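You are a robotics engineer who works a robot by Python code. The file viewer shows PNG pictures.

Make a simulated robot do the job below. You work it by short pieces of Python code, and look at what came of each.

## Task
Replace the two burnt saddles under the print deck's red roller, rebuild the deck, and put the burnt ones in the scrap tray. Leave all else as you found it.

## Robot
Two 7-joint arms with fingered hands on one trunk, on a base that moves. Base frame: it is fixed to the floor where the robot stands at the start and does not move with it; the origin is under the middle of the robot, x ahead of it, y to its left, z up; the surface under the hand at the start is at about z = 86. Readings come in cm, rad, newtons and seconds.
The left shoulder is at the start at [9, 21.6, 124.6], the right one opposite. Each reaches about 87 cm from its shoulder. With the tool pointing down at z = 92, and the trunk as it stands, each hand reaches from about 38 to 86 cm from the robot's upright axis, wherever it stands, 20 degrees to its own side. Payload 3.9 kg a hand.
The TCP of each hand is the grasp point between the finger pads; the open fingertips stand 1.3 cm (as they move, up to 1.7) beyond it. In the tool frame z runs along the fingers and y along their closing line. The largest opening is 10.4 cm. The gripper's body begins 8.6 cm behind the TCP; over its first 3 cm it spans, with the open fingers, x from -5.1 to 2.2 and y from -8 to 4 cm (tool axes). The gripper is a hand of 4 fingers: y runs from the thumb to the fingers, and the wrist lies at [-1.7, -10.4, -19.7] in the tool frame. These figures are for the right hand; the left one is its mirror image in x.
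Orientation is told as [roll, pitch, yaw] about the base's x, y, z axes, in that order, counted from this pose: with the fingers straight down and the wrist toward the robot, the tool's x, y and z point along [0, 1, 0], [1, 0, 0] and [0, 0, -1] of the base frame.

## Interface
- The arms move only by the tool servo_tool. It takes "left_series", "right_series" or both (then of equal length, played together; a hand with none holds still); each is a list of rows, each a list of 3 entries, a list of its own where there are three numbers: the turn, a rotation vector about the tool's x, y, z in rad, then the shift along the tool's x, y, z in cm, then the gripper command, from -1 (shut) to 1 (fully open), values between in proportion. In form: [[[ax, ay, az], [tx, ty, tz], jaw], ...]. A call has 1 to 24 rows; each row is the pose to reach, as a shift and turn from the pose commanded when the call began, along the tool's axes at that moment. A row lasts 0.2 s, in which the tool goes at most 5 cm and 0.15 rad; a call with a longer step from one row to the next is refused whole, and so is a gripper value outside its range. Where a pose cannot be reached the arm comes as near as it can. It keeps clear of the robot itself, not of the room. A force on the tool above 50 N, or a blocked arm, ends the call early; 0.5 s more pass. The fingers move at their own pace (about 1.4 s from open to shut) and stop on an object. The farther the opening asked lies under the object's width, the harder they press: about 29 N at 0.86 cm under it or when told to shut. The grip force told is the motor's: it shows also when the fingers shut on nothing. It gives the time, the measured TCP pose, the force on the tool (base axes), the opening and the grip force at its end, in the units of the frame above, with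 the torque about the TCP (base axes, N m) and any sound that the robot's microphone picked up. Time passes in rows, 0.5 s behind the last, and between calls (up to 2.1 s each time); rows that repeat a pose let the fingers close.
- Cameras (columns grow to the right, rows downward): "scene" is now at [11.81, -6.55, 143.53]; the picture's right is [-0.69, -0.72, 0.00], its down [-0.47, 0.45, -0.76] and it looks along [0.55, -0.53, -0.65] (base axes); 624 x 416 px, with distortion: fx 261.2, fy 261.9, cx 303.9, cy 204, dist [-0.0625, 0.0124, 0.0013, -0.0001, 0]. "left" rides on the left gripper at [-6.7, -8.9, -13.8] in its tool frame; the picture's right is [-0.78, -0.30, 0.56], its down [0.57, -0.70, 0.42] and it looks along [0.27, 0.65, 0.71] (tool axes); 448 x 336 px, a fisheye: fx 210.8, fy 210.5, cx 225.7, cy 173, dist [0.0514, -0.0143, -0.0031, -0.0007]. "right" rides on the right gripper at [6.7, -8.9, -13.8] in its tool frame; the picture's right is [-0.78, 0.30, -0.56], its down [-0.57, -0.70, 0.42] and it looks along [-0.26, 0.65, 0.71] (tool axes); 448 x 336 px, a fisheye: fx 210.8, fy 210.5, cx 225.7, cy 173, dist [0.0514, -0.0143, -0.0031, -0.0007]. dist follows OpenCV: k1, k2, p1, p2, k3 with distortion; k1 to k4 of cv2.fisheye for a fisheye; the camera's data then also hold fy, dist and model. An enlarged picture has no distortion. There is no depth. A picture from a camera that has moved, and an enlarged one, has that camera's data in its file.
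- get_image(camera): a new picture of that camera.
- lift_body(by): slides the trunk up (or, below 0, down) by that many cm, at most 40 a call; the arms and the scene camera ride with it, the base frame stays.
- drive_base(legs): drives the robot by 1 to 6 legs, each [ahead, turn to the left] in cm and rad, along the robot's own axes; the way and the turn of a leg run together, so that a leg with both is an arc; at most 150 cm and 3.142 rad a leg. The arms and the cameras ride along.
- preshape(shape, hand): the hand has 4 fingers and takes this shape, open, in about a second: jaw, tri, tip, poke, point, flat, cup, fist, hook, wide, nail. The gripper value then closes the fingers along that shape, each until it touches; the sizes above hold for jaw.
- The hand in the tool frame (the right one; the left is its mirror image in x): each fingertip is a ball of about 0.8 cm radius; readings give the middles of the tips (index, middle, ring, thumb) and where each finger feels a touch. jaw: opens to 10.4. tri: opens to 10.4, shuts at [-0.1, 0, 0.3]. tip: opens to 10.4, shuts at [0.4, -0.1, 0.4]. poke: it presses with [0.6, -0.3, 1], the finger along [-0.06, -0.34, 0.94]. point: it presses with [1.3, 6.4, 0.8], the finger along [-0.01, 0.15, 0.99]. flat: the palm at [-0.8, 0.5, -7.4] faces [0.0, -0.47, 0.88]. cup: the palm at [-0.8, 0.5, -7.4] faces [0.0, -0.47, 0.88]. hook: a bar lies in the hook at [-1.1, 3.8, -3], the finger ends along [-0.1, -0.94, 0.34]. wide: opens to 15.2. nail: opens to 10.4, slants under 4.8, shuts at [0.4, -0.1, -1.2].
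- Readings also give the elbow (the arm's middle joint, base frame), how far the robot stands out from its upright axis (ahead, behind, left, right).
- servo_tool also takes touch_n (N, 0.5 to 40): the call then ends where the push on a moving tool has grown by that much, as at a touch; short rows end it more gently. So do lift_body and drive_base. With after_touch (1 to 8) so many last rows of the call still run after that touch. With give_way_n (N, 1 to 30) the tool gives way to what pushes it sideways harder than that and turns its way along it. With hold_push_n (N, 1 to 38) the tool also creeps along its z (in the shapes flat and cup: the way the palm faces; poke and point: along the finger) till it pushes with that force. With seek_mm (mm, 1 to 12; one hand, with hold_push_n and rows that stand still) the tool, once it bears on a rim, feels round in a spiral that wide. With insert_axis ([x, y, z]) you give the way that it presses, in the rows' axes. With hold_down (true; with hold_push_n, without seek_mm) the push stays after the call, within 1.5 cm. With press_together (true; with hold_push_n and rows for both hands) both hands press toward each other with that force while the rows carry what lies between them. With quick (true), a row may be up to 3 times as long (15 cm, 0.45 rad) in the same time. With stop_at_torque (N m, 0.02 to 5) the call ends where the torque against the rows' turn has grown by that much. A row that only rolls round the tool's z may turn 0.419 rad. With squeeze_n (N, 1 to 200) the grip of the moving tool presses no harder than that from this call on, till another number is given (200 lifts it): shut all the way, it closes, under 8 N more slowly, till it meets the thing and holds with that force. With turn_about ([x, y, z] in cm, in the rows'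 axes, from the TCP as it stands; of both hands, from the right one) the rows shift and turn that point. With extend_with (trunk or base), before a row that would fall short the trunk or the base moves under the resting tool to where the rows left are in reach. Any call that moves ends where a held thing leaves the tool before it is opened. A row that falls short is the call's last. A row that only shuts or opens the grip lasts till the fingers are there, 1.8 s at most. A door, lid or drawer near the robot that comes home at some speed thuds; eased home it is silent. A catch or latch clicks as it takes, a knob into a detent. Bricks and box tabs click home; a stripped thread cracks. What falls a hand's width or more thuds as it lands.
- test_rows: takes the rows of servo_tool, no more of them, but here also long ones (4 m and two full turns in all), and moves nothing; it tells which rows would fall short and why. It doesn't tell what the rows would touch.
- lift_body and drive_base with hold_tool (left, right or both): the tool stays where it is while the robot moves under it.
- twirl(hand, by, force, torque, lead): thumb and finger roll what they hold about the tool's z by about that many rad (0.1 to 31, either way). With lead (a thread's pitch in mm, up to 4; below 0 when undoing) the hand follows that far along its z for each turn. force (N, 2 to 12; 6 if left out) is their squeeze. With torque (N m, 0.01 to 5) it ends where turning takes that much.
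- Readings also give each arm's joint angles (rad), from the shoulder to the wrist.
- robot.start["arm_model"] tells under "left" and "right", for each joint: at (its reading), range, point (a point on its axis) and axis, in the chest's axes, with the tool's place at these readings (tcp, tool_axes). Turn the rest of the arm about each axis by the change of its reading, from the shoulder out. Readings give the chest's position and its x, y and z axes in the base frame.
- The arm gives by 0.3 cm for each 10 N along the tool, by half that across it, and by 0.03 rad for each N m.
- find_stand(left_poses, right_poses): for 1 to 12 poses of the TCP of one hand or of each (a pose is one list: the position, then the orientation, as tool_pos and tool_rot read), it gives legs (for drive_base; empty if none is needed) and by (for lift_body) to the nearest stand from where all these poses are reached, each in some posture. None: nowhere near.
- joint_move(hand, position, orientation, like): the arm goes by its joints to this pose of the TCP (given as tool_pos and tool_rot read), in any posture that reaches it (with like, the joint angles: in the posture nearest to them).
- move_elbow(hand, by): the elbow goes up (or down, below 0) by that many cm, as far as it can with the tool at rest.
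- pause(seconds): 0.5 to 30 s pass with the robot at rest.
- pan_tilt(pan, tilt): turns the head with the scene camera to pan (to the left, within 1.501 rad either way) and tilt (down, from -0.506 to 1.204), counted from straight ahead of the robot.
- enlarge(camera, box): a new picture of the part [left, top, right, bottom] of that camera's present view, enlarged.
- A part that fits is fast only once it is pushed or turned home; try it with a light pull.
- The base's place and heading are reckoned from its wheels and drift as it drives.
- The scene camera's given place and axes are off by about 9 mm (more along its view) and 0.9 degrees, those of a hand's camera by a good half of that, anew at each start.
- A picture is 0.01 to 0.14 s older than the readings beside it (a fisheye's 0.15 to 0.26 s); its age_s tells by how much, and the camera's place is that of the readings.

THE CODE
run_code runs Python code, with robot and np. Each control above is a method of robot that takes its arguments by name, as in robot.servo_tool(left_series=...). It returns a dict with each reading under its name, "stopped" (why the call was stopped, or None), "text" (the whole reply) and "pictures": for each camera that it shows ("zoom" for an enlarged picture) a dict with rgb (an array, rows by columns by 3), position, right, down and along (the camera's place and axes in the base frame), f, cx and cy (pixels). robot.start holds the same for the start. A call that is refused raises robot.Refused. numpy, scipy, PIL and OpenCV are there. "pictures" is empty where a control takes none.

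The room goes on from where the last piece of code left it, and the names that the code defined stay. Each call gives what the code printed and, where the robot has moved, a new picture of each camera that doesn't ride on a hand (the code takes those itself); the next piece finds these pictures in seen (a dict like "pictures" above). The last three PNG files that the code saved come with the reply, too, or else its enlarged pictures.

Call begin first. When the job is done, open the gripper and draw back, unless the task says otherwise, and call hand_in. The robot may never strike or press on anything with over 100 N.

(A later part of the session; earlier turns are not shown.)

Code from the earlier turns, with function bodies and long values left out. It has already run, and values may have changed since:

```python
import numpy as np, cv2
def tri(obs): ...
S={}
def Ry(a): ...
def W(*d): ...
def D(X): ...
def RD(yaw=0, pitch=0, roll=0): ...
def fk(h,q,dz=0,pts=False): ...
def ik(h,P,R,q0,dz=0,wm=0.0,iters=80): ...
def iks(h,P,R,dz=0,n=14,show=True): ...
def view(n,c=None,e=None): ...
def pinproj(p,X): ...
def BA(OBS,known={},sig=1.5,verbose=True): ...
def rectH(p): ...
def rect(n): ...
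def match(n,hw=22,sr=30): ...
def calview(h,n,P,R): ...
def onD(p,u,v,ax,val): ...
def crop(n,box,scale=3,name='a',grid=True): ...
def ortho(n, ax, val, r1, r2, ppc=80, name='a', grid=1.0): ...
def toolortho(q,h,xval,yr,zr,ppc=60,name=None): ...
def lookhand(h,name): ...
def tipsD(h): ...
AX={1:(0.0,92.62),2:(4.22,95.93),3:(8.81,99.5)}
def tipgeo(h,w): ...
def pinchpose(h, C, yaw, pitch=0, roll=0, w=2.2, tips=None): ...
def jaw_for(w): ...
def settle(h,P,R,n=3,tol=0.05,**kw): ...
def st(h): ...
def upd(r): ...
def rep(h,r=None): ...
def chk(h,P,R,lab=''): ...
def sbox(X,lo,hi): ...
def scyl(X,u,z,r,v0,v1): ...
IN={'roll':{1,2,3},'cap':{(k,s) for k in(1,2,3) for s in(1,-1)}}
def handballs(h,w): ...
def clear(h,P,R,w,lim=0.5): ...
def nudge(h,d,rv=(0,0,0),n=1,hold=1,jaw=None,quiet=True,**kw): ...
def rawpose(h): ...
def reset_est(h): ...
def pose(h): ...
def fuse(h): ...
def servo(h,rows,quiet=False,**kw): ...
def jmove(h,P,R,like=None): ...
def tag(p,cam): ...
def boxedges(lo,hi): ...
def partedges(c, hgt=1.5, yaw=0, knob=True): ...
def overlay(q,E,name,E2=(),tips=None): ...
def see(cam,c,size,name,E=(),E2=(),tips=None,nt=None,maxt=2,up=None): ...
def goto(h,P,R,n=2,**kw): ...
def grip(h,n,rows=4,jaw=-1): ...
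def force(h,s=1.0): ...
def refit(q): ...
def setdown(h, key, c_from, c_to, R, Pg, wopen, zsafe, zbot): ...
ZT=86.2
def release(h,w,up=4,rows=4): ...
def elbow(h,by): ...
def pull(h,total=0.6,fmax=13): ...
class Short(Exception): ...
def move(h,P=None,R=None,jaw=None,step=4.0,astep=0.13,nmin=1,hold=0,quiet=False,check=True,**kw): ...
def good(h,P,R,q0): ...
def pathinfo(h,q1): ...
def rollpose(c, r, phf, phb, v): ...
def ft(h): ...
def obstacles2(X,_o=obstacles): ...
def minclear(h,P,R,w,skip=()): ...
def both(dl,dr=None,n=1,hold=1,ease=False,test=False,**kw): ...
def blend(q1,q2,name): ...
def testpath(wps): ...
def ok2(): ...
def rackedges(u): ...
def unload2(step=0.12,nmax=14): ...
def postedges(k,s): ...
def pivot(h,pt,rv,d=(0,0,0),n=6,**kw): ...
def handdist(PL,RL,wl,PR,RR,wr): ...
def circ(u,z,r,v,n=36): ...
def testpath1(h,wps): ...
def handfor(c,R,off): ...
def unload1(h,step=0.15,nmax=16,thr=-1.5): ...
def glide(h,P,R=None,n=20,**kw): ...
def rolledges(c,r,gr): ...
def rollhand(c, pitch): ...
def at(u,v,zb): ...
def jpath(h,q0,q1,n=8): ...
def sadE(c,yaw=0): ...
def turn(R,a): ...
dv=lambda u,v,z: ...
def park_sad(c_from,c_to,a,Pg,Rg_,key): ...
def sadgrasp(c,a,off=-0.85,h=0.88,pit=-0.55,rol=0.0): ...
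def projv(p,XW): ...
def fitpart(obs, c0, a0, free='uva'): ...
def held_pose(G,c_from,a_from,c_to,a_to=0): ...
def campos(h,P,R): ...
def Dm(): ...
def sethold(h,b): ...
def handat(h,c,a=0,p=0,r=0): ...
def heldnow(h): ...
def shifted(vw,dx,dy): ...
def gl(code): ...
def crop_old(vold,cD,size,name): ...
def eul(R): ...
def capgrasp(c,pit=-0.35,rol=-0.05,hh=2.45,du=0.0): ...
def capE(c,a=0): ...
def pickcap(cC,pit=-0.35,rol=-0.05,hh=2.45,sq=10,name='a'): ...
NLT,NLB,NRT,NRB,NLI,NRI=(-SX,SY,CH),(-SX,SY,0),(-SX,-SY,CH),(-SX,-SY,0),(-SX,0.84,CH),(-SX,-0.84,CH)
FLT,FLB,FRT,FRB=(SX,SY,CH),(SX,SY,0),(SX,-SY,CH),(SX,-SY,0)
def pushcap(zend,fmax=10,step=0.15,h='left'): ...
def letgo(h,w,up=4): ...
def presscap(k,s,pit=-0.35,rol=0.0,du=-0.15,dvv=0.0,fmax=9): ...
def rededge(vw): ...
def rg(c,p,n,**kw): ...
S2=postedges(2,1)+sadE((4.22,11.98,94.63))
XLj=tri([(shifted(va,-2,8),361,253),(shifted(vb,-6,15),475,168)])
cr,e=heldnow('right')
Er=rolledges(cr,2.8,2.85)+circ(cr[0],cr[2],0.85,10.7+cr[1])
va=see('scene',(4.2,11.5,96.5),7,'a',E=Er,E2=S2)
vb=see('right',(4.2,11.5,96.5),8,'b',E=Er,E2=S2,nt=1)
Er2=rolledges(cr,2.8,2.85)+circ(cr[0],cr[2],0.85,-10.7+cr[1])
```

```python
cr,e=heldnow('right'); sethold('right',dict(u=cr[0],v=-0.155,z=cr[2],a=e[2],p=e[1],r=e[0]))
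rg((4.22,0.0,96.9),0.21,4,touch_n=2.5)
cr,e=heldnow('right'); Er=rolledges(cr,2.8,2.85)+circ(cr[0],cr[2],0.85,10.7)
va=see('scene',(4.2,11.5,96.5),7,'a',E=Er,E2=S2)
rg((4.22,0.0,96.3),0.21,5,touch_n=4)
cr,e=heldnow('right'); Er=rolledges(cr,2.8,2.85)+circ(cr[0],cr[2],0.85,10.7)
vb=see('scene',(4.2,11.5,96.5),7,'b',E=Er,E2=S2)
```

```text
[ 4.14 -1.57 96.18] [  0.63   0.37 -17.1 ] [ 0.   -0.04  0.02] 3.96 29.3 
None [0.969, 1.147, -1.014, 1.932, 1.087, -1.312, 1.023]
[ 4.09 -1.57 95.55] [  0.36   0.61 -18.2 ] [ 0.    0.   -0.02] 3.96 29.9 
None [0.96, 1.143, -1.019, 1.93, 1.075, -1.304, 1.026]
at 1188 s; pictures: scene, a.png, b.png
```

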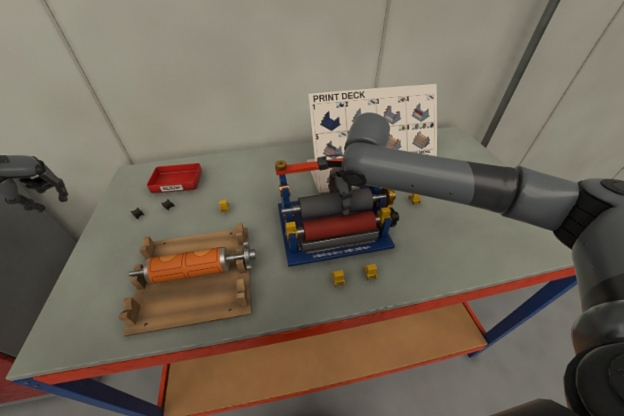

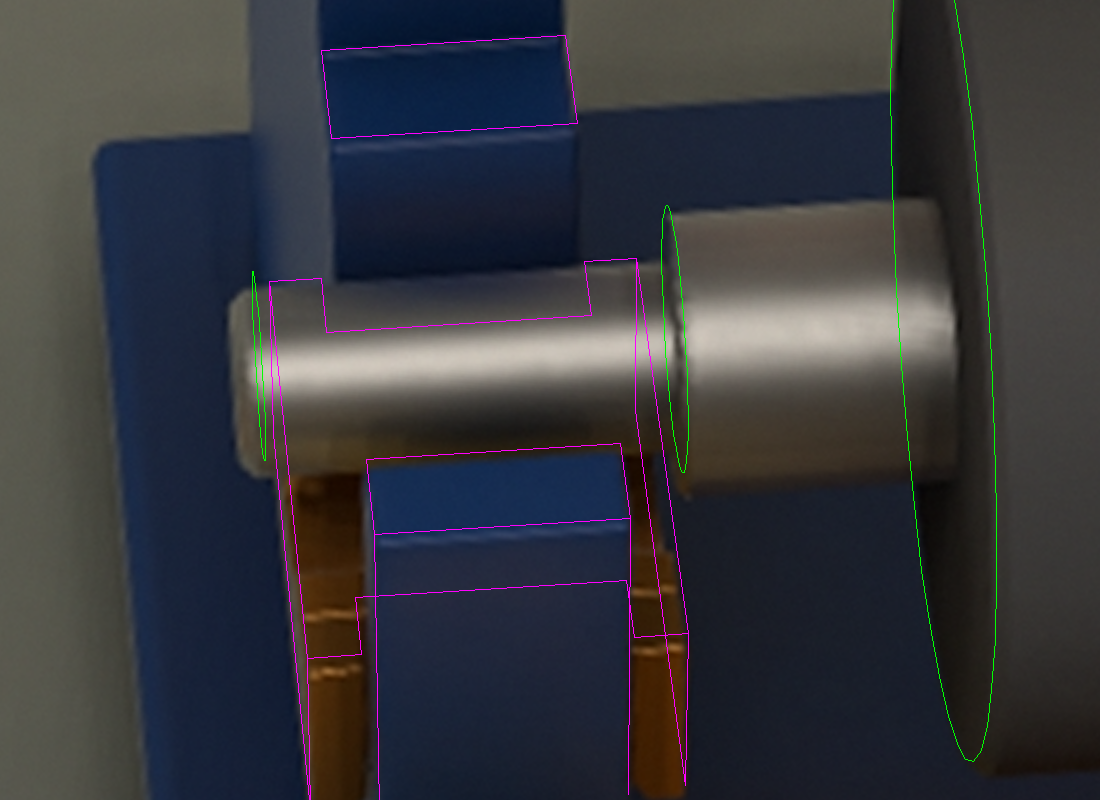

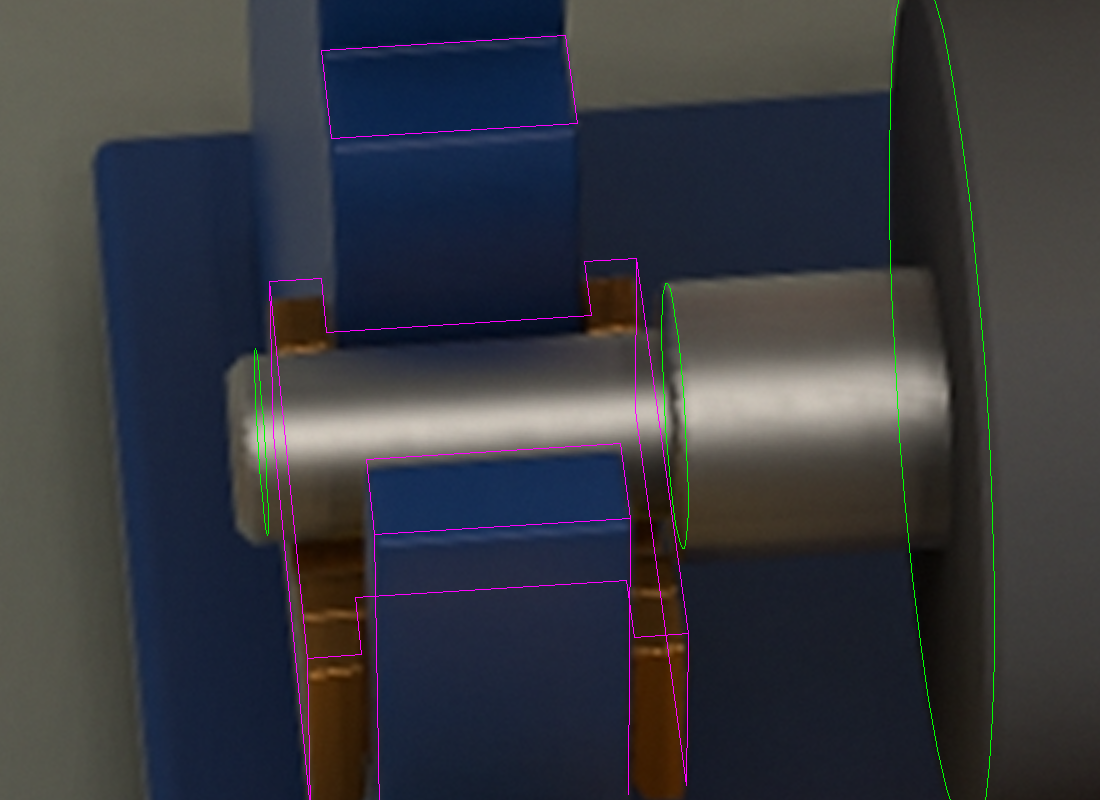

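```python
unload1('right',step=0.13,thr=-4); st('right')
cr=np.array((4.22,0,95.93)); Er=rolledges(cr,2.8,2.85)+circ(cr[0],cr[2],0.85,10.7)
va=see('scene',(4.2,11.5,96.5),7,'a',E=Er,E2=S2)
Er2=rolledges(cr,2.8,2.85)+circ(cr[0],cr[2],0.85,-10.7)
vc=see('scene',(4.2,-12,96),11,'c',E=Er2,E2=postedges(2,-1)+sadE((4.22,-11.98,94.63)))
```

```text
[ 4.13 -1.63 95.4 ] [  0.09   0.44 -17.9 ] [-0.02 -0.03 -0.03] 3.96 28.9
   [ 4.   -1.6  95.22] [ -0.04   0.92 -18.4 ] [ 0.01 -0.02  0.03] 3.96 28.8
   [ 4.14 -1.54 95.18] [  0.55  -1.3  -14.8 ] [0.04 0.07 0.02] 3.96 29.2
   [ 4.16 -1.54 95.15] [  0.52  -0.79 -12.4 ] [ 0.03  0.14 -0.01] 3.87 28.6
   [ 4.13 -1.51 95.14] [ 1.33 -1.51 -9.5 ] [0.04 0.24 0.03] 3.87 29.0
   [ 4.14 -1.5  95.13] [ 2.56 -1.08 -6.7 ] [0.07 0.38 0.02] 3.87 28.7
   [ 4.12 -1.51 95.13] [ 2.73 -1.35 -5.9 ] [0.03 0.38 0.02] 3.83 29.1
   [ 4.19 -1.56 95.13] [ 2.27 -1.16 -2.7 ] [0.03 0.57 0.04] 3.83 28.6
right t 1195.5 index [ 6.71 -0.63 93.63] thumb [ 0.77 -1.52 95.33] w 3.83 gf 28.6 F [ 2.27 -1.16 -2.7 ] touch [[0.92, 2.33, 0.35], [-1.18, 2.31, 0.26], [-3.24, 2.39, -0.06], [0.06, -3.23, 0.48]] stop None
at 1196 s; pictures: scene, a.png, c.png
```

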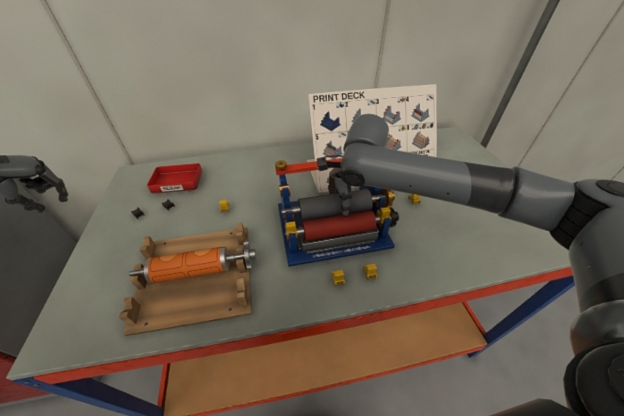

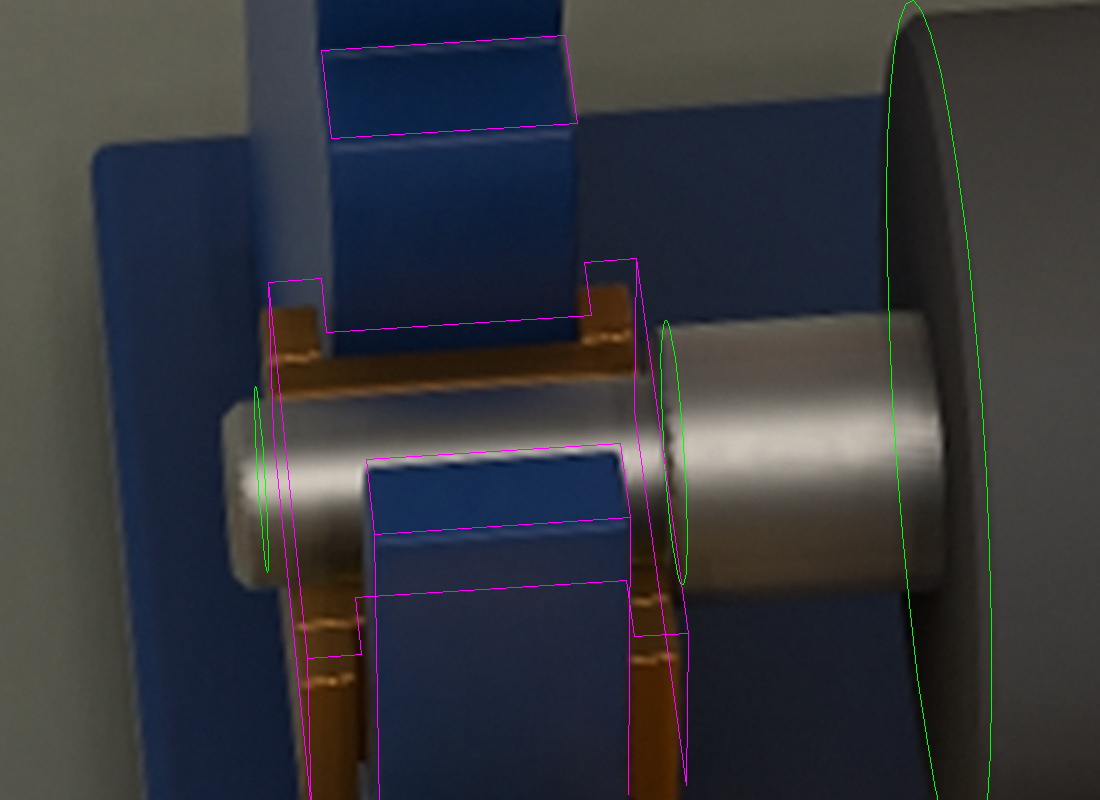

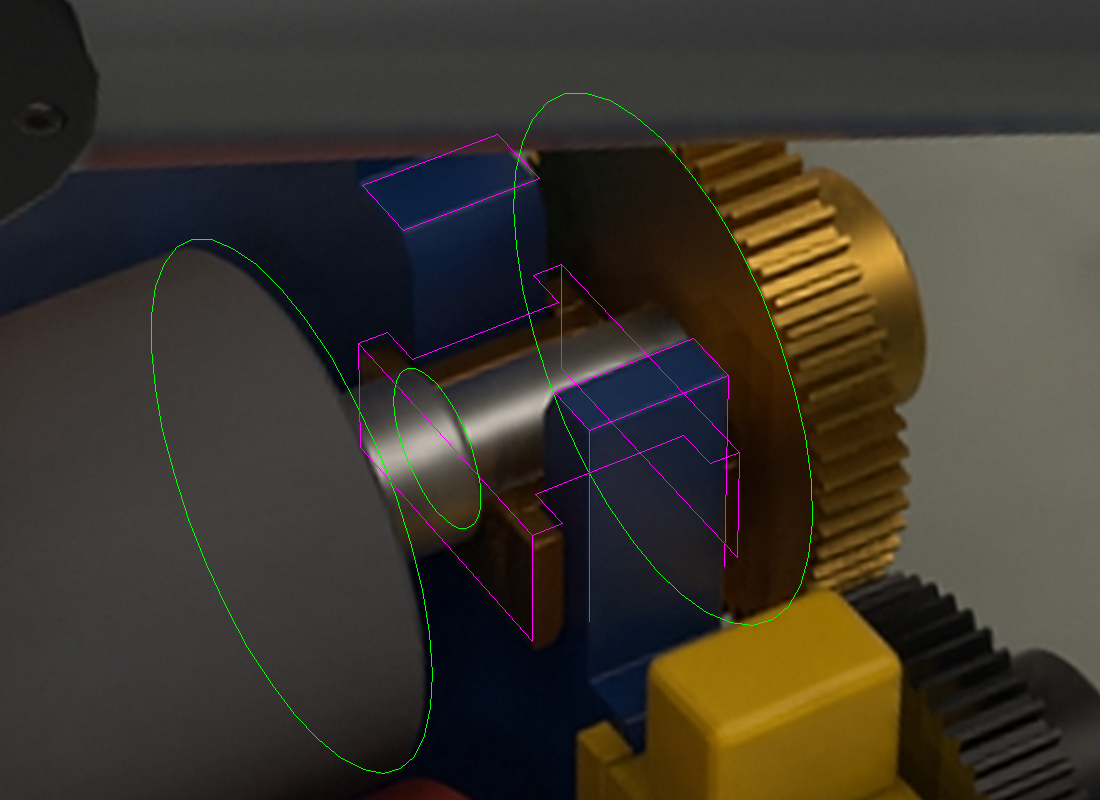

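```python
nudge('right',(0,0,0.45),n=2,hold=1); st('right'); print(ft('right'))
for wv in (3.9,4.5,5.1):
    nudge('right',(0,0,0.1),n=1,hold=1,jaw=jaw_for(wv)); st('right')
nudge('right',(0,0,0.2),n=1,hold=3,jaw=jaw_for(6.3)); st('right')
upd(robot.pause(seconds=0.5)); reset_est('right')
nudge('right',(0,0,6),n=8,touch_n=5); st('right')
IN['roll'].add(2)
move('right',W(-3,-8,105),RD(0.1,0.1,0),step=3); move('right',W(-3,-24,104),RD(0.6,0,0.1),step=3); print(S['right_joint angles'])
va=see('scene',(4.2,11.5,96.5),7,'a',E=Er,E2=S2)
vc=see('scene',(4.2,-12,96),11,'c',E=Er2,E2=postedges(2,-1)+sadE((4.22,-11.98,94.63)))
```

```text
right t 1196.4 index [ 6.72 -0.63 94.08] thumb [ 0.78 -1.53 95.78] w 3.78 gf 28.7 F [ 2.11 -0.17 -9.9 ] touch [[0.86, 2.4, 0.33], [-1.12, 2.31, 0.33], [-3.2, 2.39, -0.13], [0.09, -3.1, 0.23]] stop None
(array([ 2.11, -0.17, -9.9 ]), array([0.04, 0.25, 0.05]))
right t 1197.3 index [ 6.99 -0.42 94.1 ] thumb [ 0.76 -1.52 95.85] w 4.57 gf 24.1 F [ 1.68 -0.49  0.3 ] touch [[0.98, 2.63, 0.27], [-1.1, 2.52, 0.32], [-3.23, 2.58, -0.06], [0.2, -3.42, 0.86]] stop None
right t 1198.4 index [ 7.12 -0.42 94.18] thumb [ 0.8  -1.62 95.88] w 4.83 gf 12.3 F [ 2.34 -0.63 -0.7 ] touch [[0.96, 2.74, 0.36], [-1.04, 2.7, 0.3], [-3.19, 2.69, -0.12], [0.24, -3.51, 0.92]] stop None
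right t 1200.0 index [ 7.29 -0.51 94.2 ] thumb [ 0.73 -1.77 96.07] w 5.17 gf 0.1 F [-1.2   0.62 -0.4 ] touch [None, None, None, [-0.13, -2.73, 0.13]] stop None
right t 1200.8 index [ 7.79 -0.55 94.16] thumb [ 0.08 -1.69 96.45] w 6.31 gf 0.0 F [ 0.03 -0.1  -1.2 ] touch None stop None
right t 1204.1 index [  7.76  -0.6  100.18] thumb [  0.04  -1.74 102.42] w 6.28 gf 0.1 F [ 0.91 -0.69 -1.  ] touch None stop None
right t 1205.5 D [ -2.96  -7.97 104.99] F [-0.3   0.75 -0.4 ] w 6.28 gf 0.0 touch None stop None
right t 1207.1 D [ -3.01 -24.09 103.94] F [-0.68 -0.18 -1.1 ] w 6.28 gf 0.0 touch None stop None
[0.735, 1.967, -0.871, 1.895, 2.347, -0.752, -0.583]
at 1207 s; pictures: scene, a.png, c.png
```

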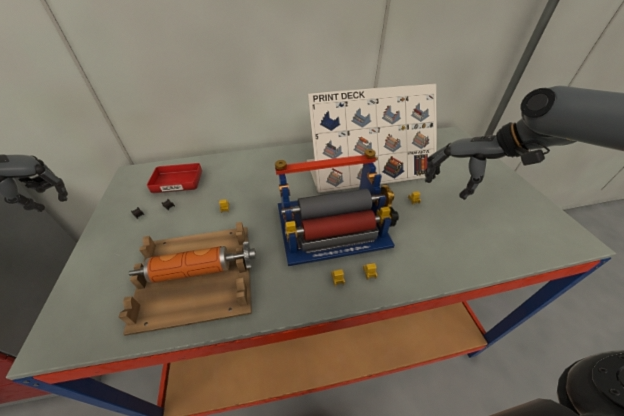

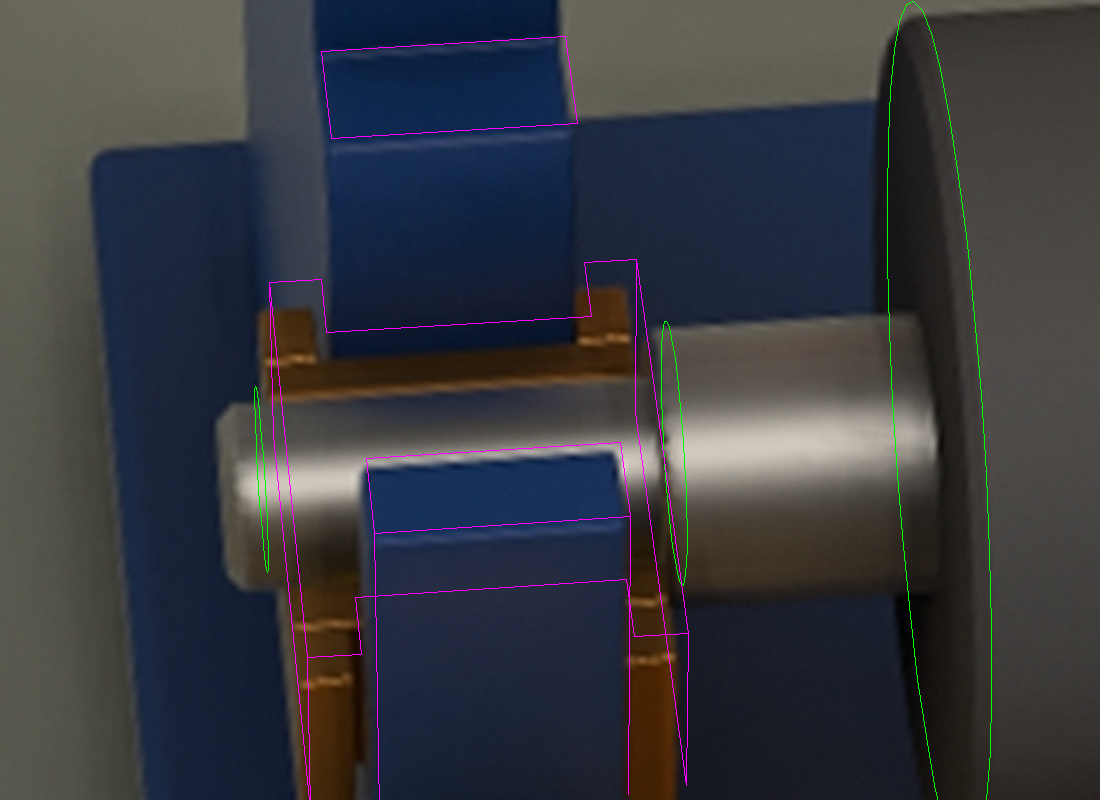

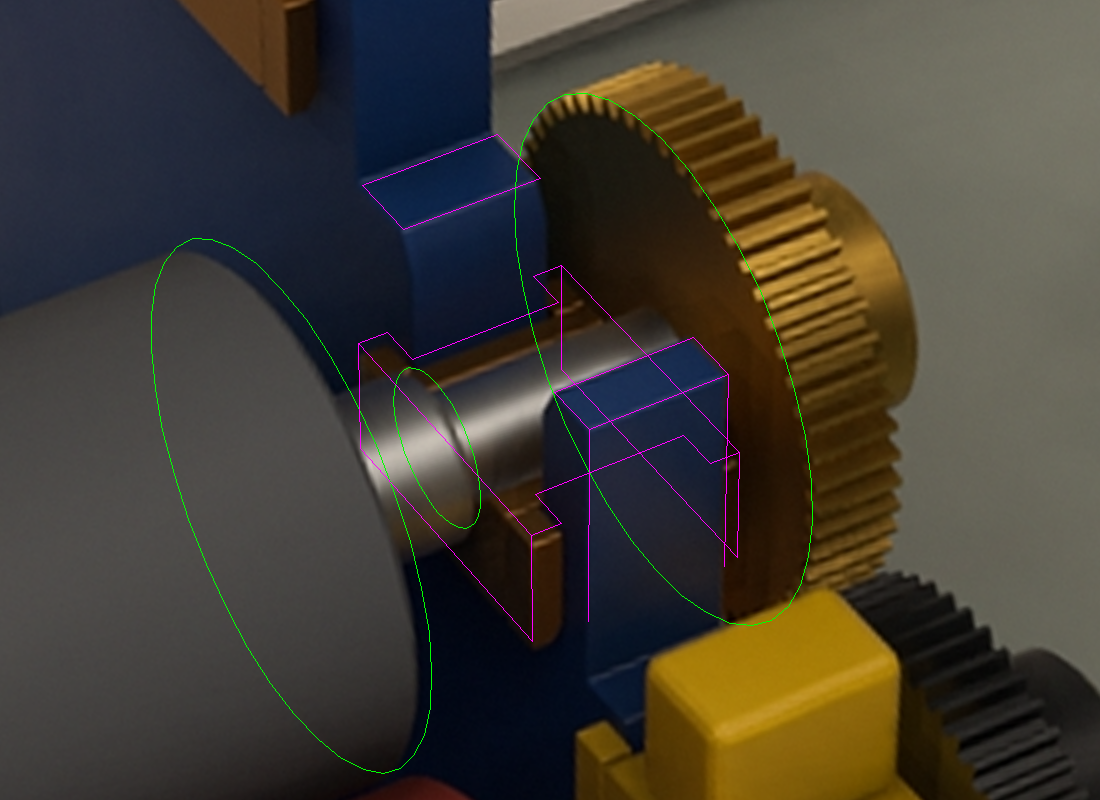

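```python
for s in (1,-1):
  for pit,rol,hh in ((-0.32,-0.1,2.5),(-0.32,-0.14,2.55),(-0.4,-0.03,2.55)):
    Px,Rx_=capgrasp((4.22,s*11.98,95.93+0.1+(0.95 if s<0 else 0)),pit,rol,hh)
    print(s,pit,rol,end=''); clear('left',Px,Rx_,2.0,lim=0.6); clear('left',Px,Rx_,2.6,lim=0.6)
cC=(-11.1,3,ZT); Pc_,Rc_=capgrasp(cC,-0.32,-0.11,2.5)
try:
    move('left',W(2,36,110),RD(-0.9,-0.3,0)); print(S['left_joint angles'])
    move('left',W(-6,12,106),Rc_,jaw=jaw_for(2.9)); print(S['left_joint angles'])
    move('left',Pc_+dv(0,0,10),Rc_); move('left',Pc_+dv(0,0,4),Rc_); goto('left',Pc_+dv(0,0,2.4),Rc_); print(S['left_joint angles'],D(S['left_elbow'])); st('left')
    va=see('left',np.array(cC)+(0,0,2.2),9,'a',E=capE(cC),tips='left',nt=1)
    vs=see('scene',np.array(cC)+(0,0,2.2),9,'b',E=capE(cC),tips='left')
except Exception as e: print('ERR',e)
```

```text
1 -0.32 -0.1  clear [(0.36, 'roller2', 'index')]
  clear [(0.11, 'roller2', 'index')]
1 -0.32 -0.14  clear [(0.44, 'roller2', 'index')]
  clear [(0.18, 'roller2', 'index')]
1 -0.4 -0.03  clear [(0.27, 'roller2', 'index')]
  clear [(0.02, 'roller2', 'index')]
-1 -0.32 -0.1  clear [(0.14, 'gear2', 'index'), (0.46, 'roller2', 'thumb')]
  clear [(0.18, 'gear2', 'index'), (0.2, 'roller2', 'thumb')]
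-1 -0.32 -0.14  clear [(0.26, 'gear2', 'index'), (0.44, 'roller2', 'thumb')]
  clear [(0.18, 'roller2', 'thumb'), (0.31, 'gear2', 'index')]
-1 -0.4 -0.03  clear [(0.07, 'gear2', 'index'), (0.56, 'roller2', 'thumb')]
  clear [(0.09, 'gear2', 'index'), (0.31, 'roller2', 'thumb')]
left t 1209.3 D [  1.96  36.05 109.99] F [ 0.83 -0.4   0.3 ] w 2.94 gf 0.1 touch None stop None
[1.679, 1.627, -1.637, 2.213, 1.546, -0.517, 0.028]
left t 1211.3 D [ -6.16  11.99 105.83] F [ 0.1   0.03 -0.5 ] w 3.06 gf 0.1 touch None stop None
[1.611, 1.115, -1.593, 2.276, 1.025, -0.485, 0.415]
left t 1212.7 D [-10.75   3.21  99.06] F [-0.11 -0.75  0.7 ] w 3.06 gf 0.1 touch None stop None
left t 1213.7 D [-10.8    3.15  93.1 ] F [-0.8   0.31 -0.2 ] w 3.06 gf 0.0 touch None stop None
[1.218, 0.689, -1.62, 2.068, 0.361, -0.641, 0.721] [-21.11  50.14 115.65]
left t 1215.4 index [-11.12   0.82  91.35] thumb [-11.2    5.32  90.82] w 3.06 gf 0.0 F [ 0.18 -0.68  1.1 ] touch None stop None
at 1215 s; pictures: scene, a.png, b.png
```

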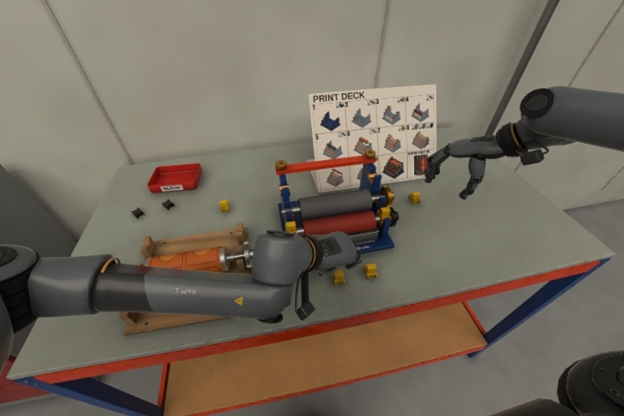

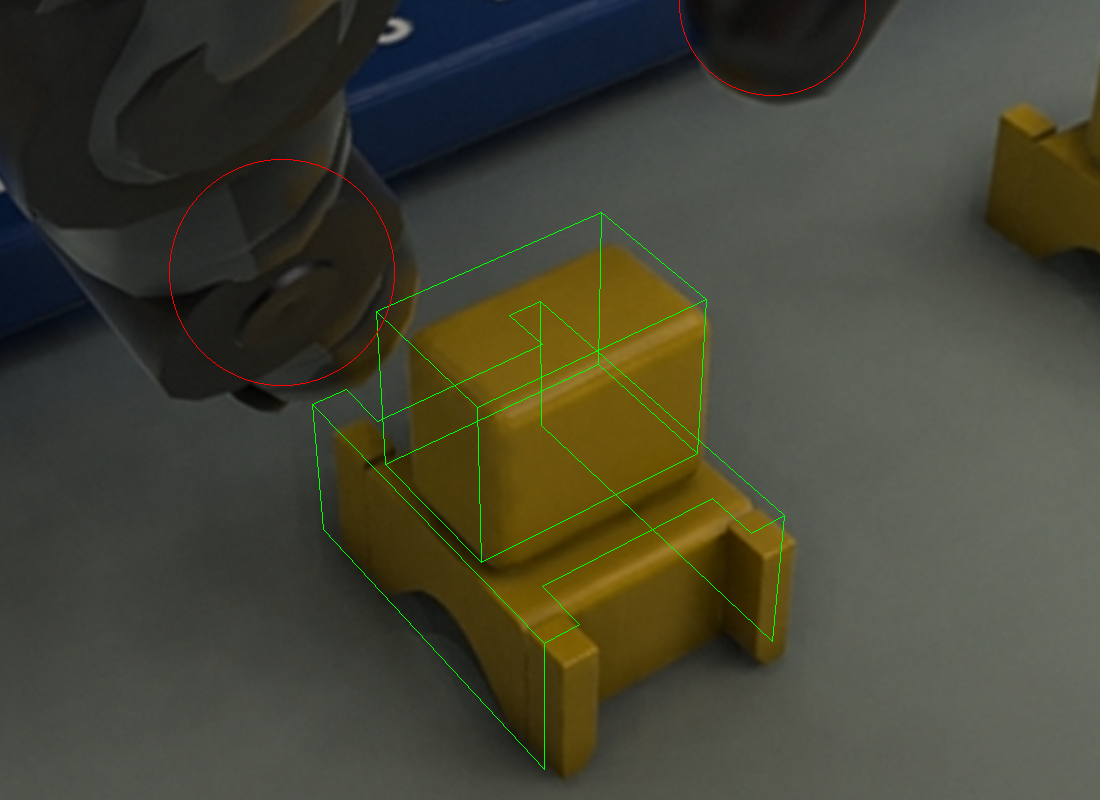

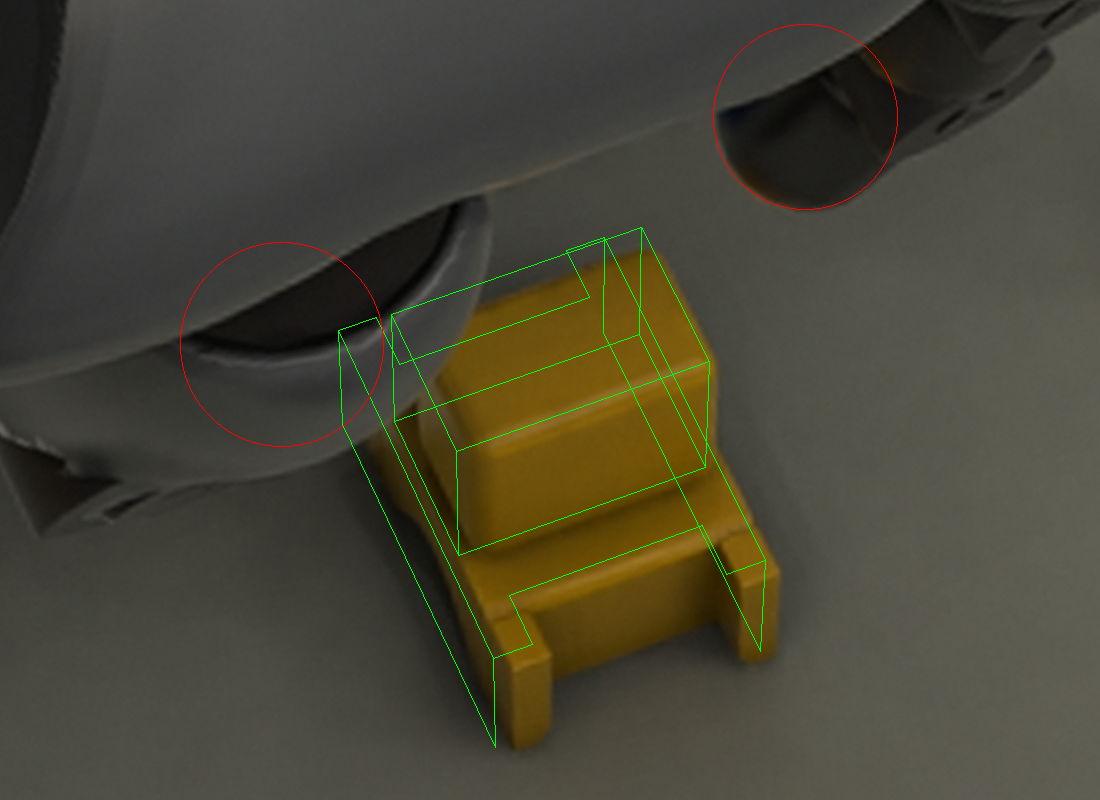

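```python
def carrycap(k,s,dz=0.0):
    u_,z_=AX[k]
    c,e=heldnow('left'); sethold('left',dict(u=c[0]+0.18,v=c[1],z=c[2]-0.22,a=-0.05,p=-0.02,r=0))
    nudge('left',(0,0,z_+5.3-c[2]),n=6)
    Ph,Rh=handat('left',(u_-2.0,s*11.98,z_+5.2)); move('left',Ph,Rh,step=2.5)
    Ph,Rh=handat('left',(u_-0.2,s*11.98,z_+2.25)); move('left',Ph+dv(0,0,1.5),Rh,step=2); goto('left',Ph,Rh); st('left'); print(eul(Rh),S['left_joint angles'])
    return heldnow('left')[0]
cC=(-11.22,2.88,ZT)
va=pickcap(cC,-0.32,-0.11,2.5)
c=carrycap(2,1); print(c)
move('right',W(-1,-14,106),RD(1.0,0,0.2)); move('right',W(1,-7,105),RD(1.1,0,0.3)); print(S['right_joint angles'])
va=see('left',c+(0,0,0.3),8,'a',E=capE(c),E2=postedges(2,1),nt=1)
vs=see('scene',c+(0,0,0.3),8,'b',E=capE(c),E2=postedges(2,1))
vb=see('right',c+(0,0,0.3),8,'c',E=capE(c),E2=postedges(2,1),nt=1)
```

```text
[-10.95   3.05  89.11] [ 0.47 -0.6  -0.7 ] [-0.01  0.01 -0.01] 3.06 0.0 
left t 1220.2 index [-11.27   1.32  88.84] thumb [-11.12   4.57  88.63] w 1.94 gf 10.2 F [ 0.39 -0.31 -0.1 ] touch [[-0.73, 1.06, 0.3], None, None, [-0.13, -1.01, 0.2]] stop None
left t 1221.5 index [-11.28   1.34  90.3 ] thumb [-11.22   4.69  90.01] w 1.95 gf 10.1 F [ 1.41 -0.25 -0.9 ] touch [[-0.67, 1.11, 0.35], None, None, [-0.2, -1.11, 0.3]] stop None
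left t 1225.3 D [  2.31  12.18 104.21] F [ 0.57  0.98 -0.1 ] w 1.95 gf 9.5 touch [[-0.66, 1.18, 0.24], None, None, [-0.2, -1.13, 0.33]] stop None
left t 1226.1 D [  4.12  12.17 102.77] F [-0.34 -0.3  -0.6 ] w 1.95 gf 10.2 touch [[-0.69, 1.08, 0.32], None, None, [-0.08, -1.02, 0.31]] stop None
left t 1226.8 index [  3.94  10.41 101.04] thumb [  3.92  13.66 100.83] w 1.97 gf 10.3 F [-0.49  0.29 -1.  ] touch [[-0.65, 1.13, 0.3], None, None, [-0.06, -1.12, 0.25]] stop None
[-1.31 -0.31 -0.12] [1.587, 0.922, -1.634, 1.89, 1.281, -0.386, 0.124]
[ 4.03 11.98 98.18]
right t 1228.1 D [ -1.   -13.96 105.98] F [-0.48 -0.13 -0.1 ] w 6.28 gf 0.0 touch None stop None
right t 1229.6 D [  0.92  -7.02 104.98] F [ 0.37 -0.21 -0.3 ] w 6.28 gf 0.1 touch None stop None
[0.841, 1.548, -0.761, 1.815, 2.349, -0.934, -0.768]
at 1230 s; pictures: scene, a.png, b.png, c.png
```

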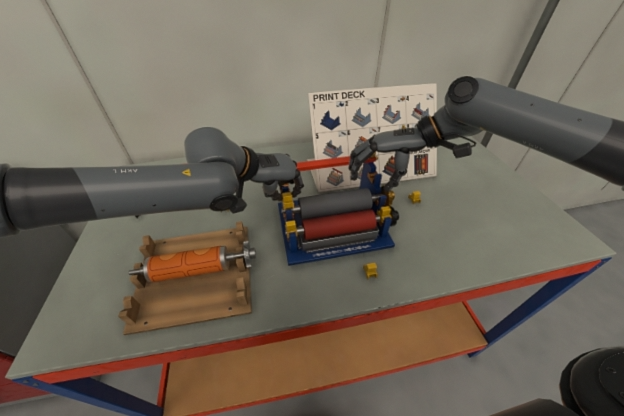

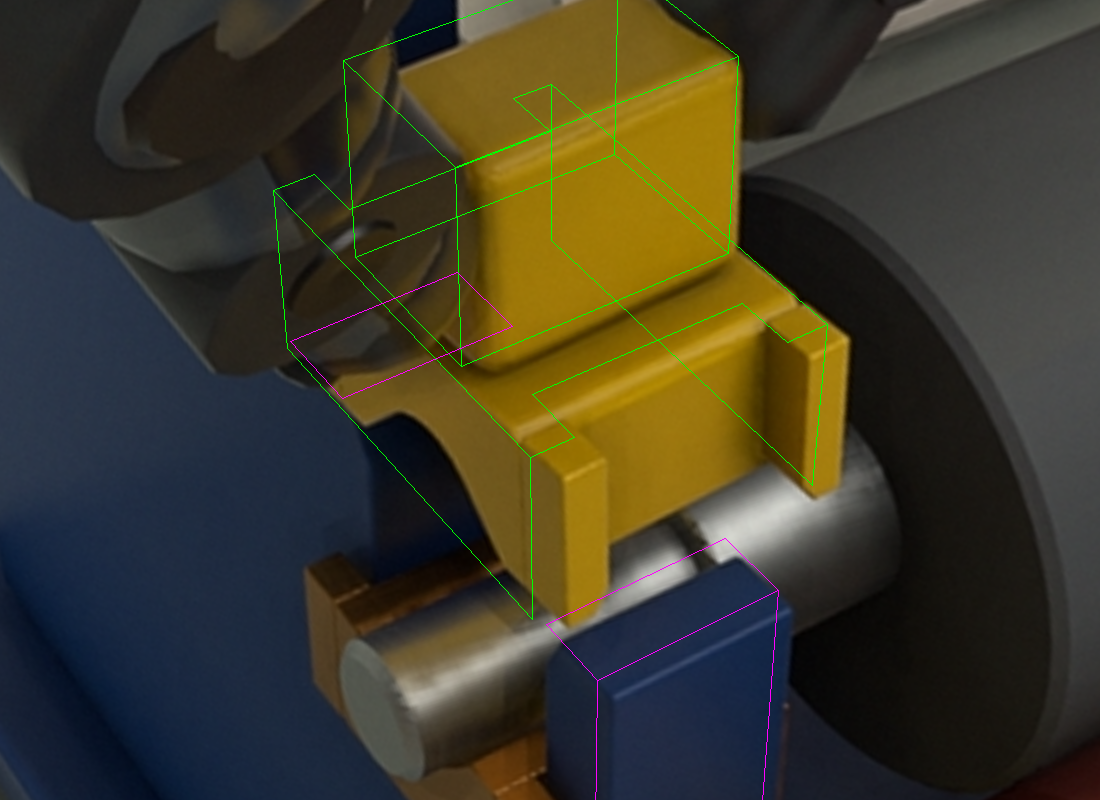

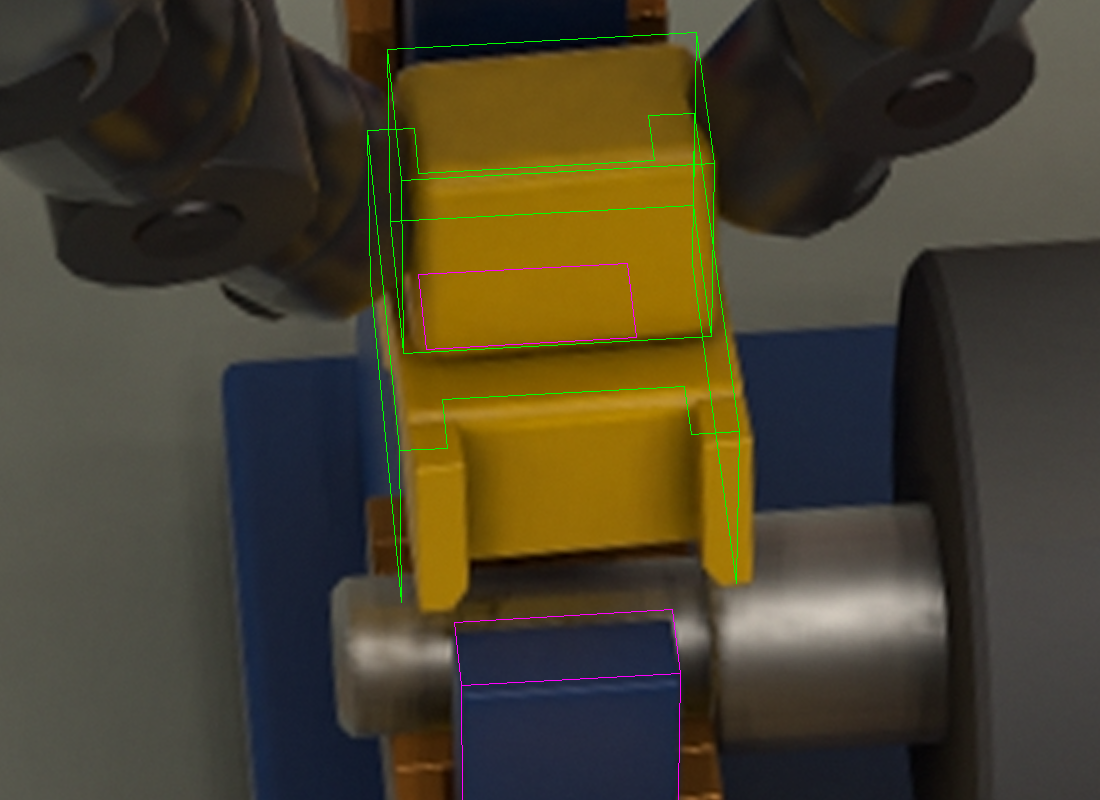

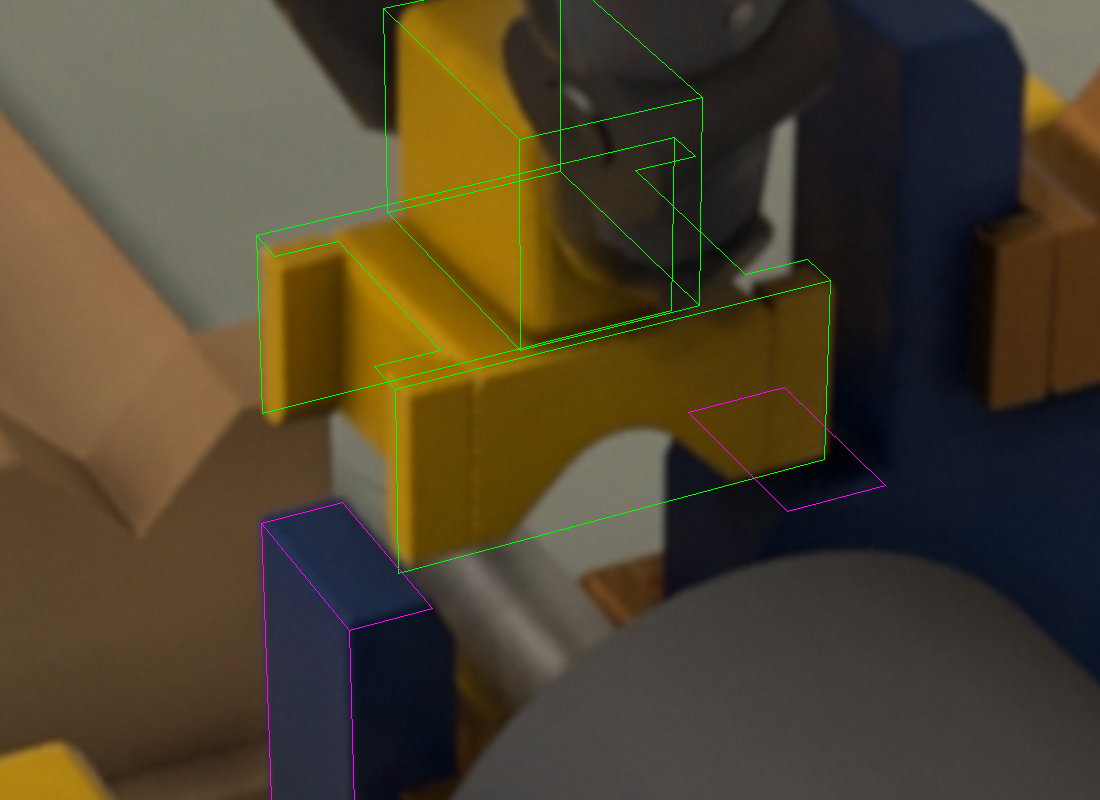

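```python
obs=[(shifted(va,15,17),m,p) for m,p in ((NLT,(565,478)),(NLB,(567,627)),(NRT,(849,339)),(NRB,(838,486)),(NRI,(811,353)),(NLI,(606,461)))]
obs+=[(shifted(vs,-1,9),m,p) for m,p in ((NLT,(416,467)),(NLB,(420,611)),(NRT,(752,436)),(NRB,(751,581)),(NLI,(465,463)),(NRI,(704,440)))]
obs+=[(shifted(vb,0,-3),m,p) for m,p in ((NLT,(262,250)),(NLB,(265,417)),(NRT,(412,396)),(NRB,(412,566)),(FRT,(831,285)),(FRB,(824,456)))]
b=fitpart(obs,c,0,'uvzapr'); sethold('left',b)
u_,z_=AX[2]
Ph,Rh=handat('left',(u_,11.99,z_+1.9)); goto('left',Ph,Rh,n=2)
Ph,Rh=handat('left',(u_,11.99,z_+0.7)); glide('left',Ph,Rh,n=10,touch_n=2.5); print(S['stopped']); c,e=heldnow('left'); print(c,e)
if not S['stopped']: pushcap(z_-0.3,7)
c=np.array((u_,11.98,z_+0.1))
vs=see('scene',c+(0,0,1),8,'b',E=capE(c),E2=postedges(2,1))
vb=see('right',c+(0,0,1),8,'c',E=capE(c),E2=postedges(2,1),nt=1)
```

```text
{'u': 4.023, 'v': 11.901, 'z': 98.168, 'a': 0.032, 'p': 0.007, 'r': -0.013} rms 3.6
[ 4.37 12.21 99.74] [-0.09 -0.85 -0.4 ] [0.02 0.01 0.03] 1.88 10.3 
None
[ 4.24 11.98 96.6 ] [ 0.  0. -0.]
96.46 [ 4.31 12.25 99.63] [ 0.85 -0.09 -0.1 ] 1.88 9.8
96.32 [ 4.32 12.23 99.5 ] [-0.34 -0.3  -0.5 ] 1.88 9.9
96.15 [ 4.36 12.24 99.22] [ 0.34 -0.12 -0.3 ] 1.88 10.4
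96.01 [ 4.32 12.31 99.21] [ 0.4  -0.72  2.4 ] 1.91 9.6
95.87 [ 4.44 12.19 99.05] [ 0.62 -1.18  0.6 ] 1.9 10.6
95.75 [ 4.45 12.18 99.02] [ 0.1  -0.39  1.7 ] 1.91 10.0
   !! heard: snap
95.64 [ 4.46 12.19 99.  ] [ 0.52 -0.79  4.7 ] 1.96 9.5
95.55 [ 4.43 12.21 99.02] [0.31 0.8  7.4 ] 1.97 10.0
at 1240 s; pictures: scene, b.png, c.png
```

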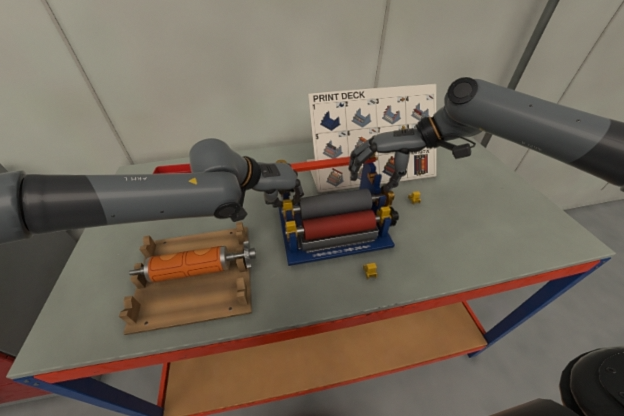

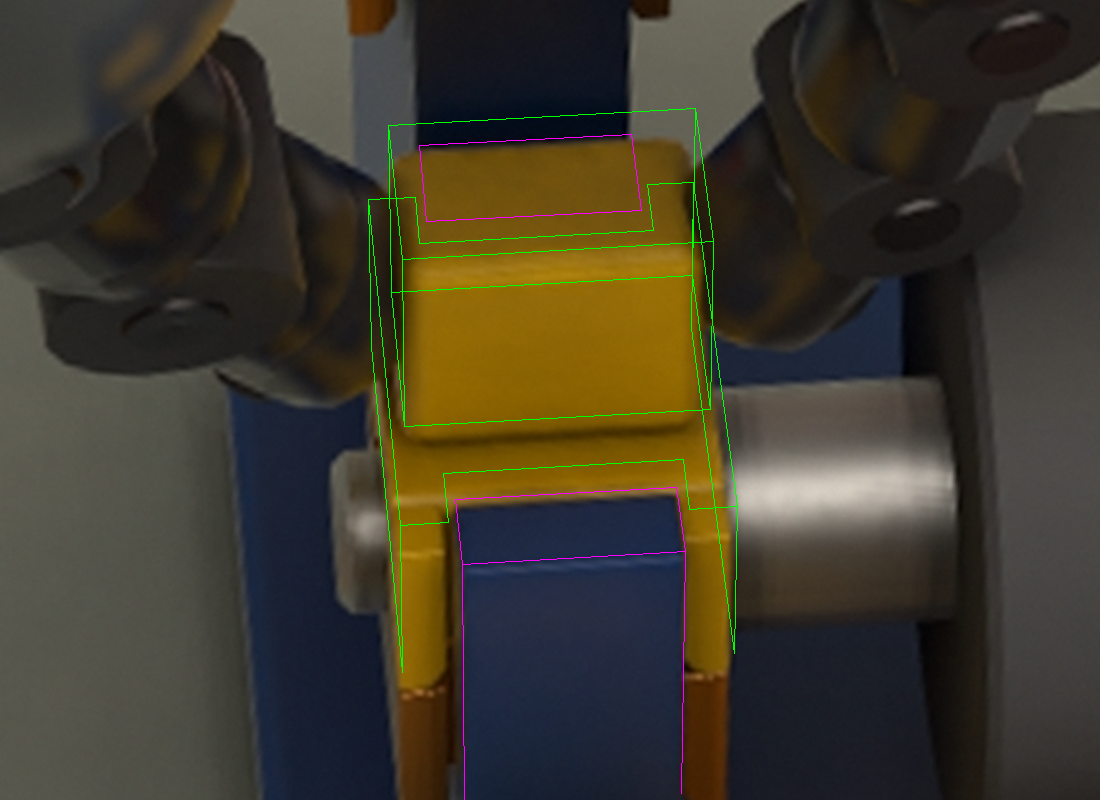

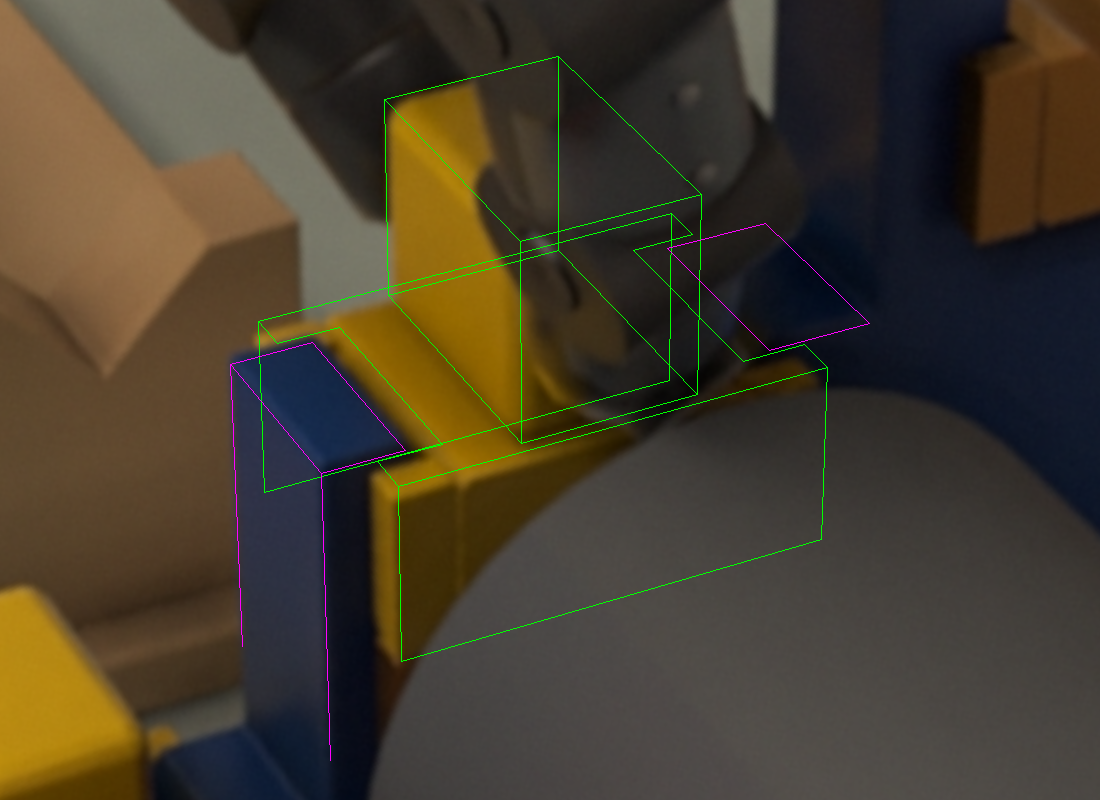

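```python
nudge('left',(0,0,0.4),n=1,hold=0)
letgo('left',2.6,5); IN['cap'].add((2,1))
move('right',W(-1,-16,107),RD(1.0,0,0.2)); move('right',W(3,-32,105),RD(0.85,0,0.2)); print(S['right_joint angles'])
cC=(-11.15,-5.05,ZT); Pc_,Rc_=capgrasp(cC,-0.34,-0.12,2.55)
try:
    nudge('left',(-8,0,1),n=3)
    move('left',Pc_+dv(0,0,14),Rc_,jaw=jaw_for(3.0)); print(S['left_joint angles'])
    move('left',Pc_+dv(0,0,4),Rc_); goto('left',Pc_+dv(0,0,2.4),Rc_); print(S['left_joint angles'],D(S['left_elbow'])); st('left')
    va=see('left',np.array(cC)+(0,0,2.2),9,'a',E=capE(cC),tips='left',nt=1)
    vs=see('scene',np.array(cC)+(0,0,2.2),9,'b',E=capE(cC),tips='left')
except Exception as e: print('ERR',e)
```

```text
left t 1241.8 index [ 4.07 10.08 98.81] thumb [ 4.02 14.05 98.36] w 2.44 gf 0.2 F [-0.12  0.07 -0.9 ] touch None stop None
right t 1245.4 D [ -1.   -16.01 106.95] F [-0.1   0.39  0.  ] w 6.28 gf 0.0 touch None stop None
right t 1247.0 D [  3.01 -31.92 104.93] F [-0.81 -0.83 -0.1 ] w 6.28 gf 0.0 touch None stop None
[0.813, 1.517, -0.707, 1.145, 2.33, -1.312, -1.021]
left t 1250.3 D [-10.77  -4.87 103.12] F [ 0.32 -0.43  0.3 ] w 2.99 gf 0.1 touch None stop None
[1.562, 0.541, -1.511, 2.023, 0.686, -0.756, 0.782]
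left t 1251.8 D [-10.89  -5.02  93.24] F [0.34 0.3  0.1 ] w 2.99 gf 0.1 touch None stop None
[1.312, 0.436, -1.628, 1.88, 0.365, -0.686, 0.822] [-18.99  42.54 115.13]
left t 1253.6 index [-11.23  -7.31  91.47] thumb [-11.24  -2.73  90.84] w 2.99 gf 0.1 F [-0.13  0.9  -0.3 ] touch None stop None
at 1254 s; pictures: scene, a.png, b.png
```

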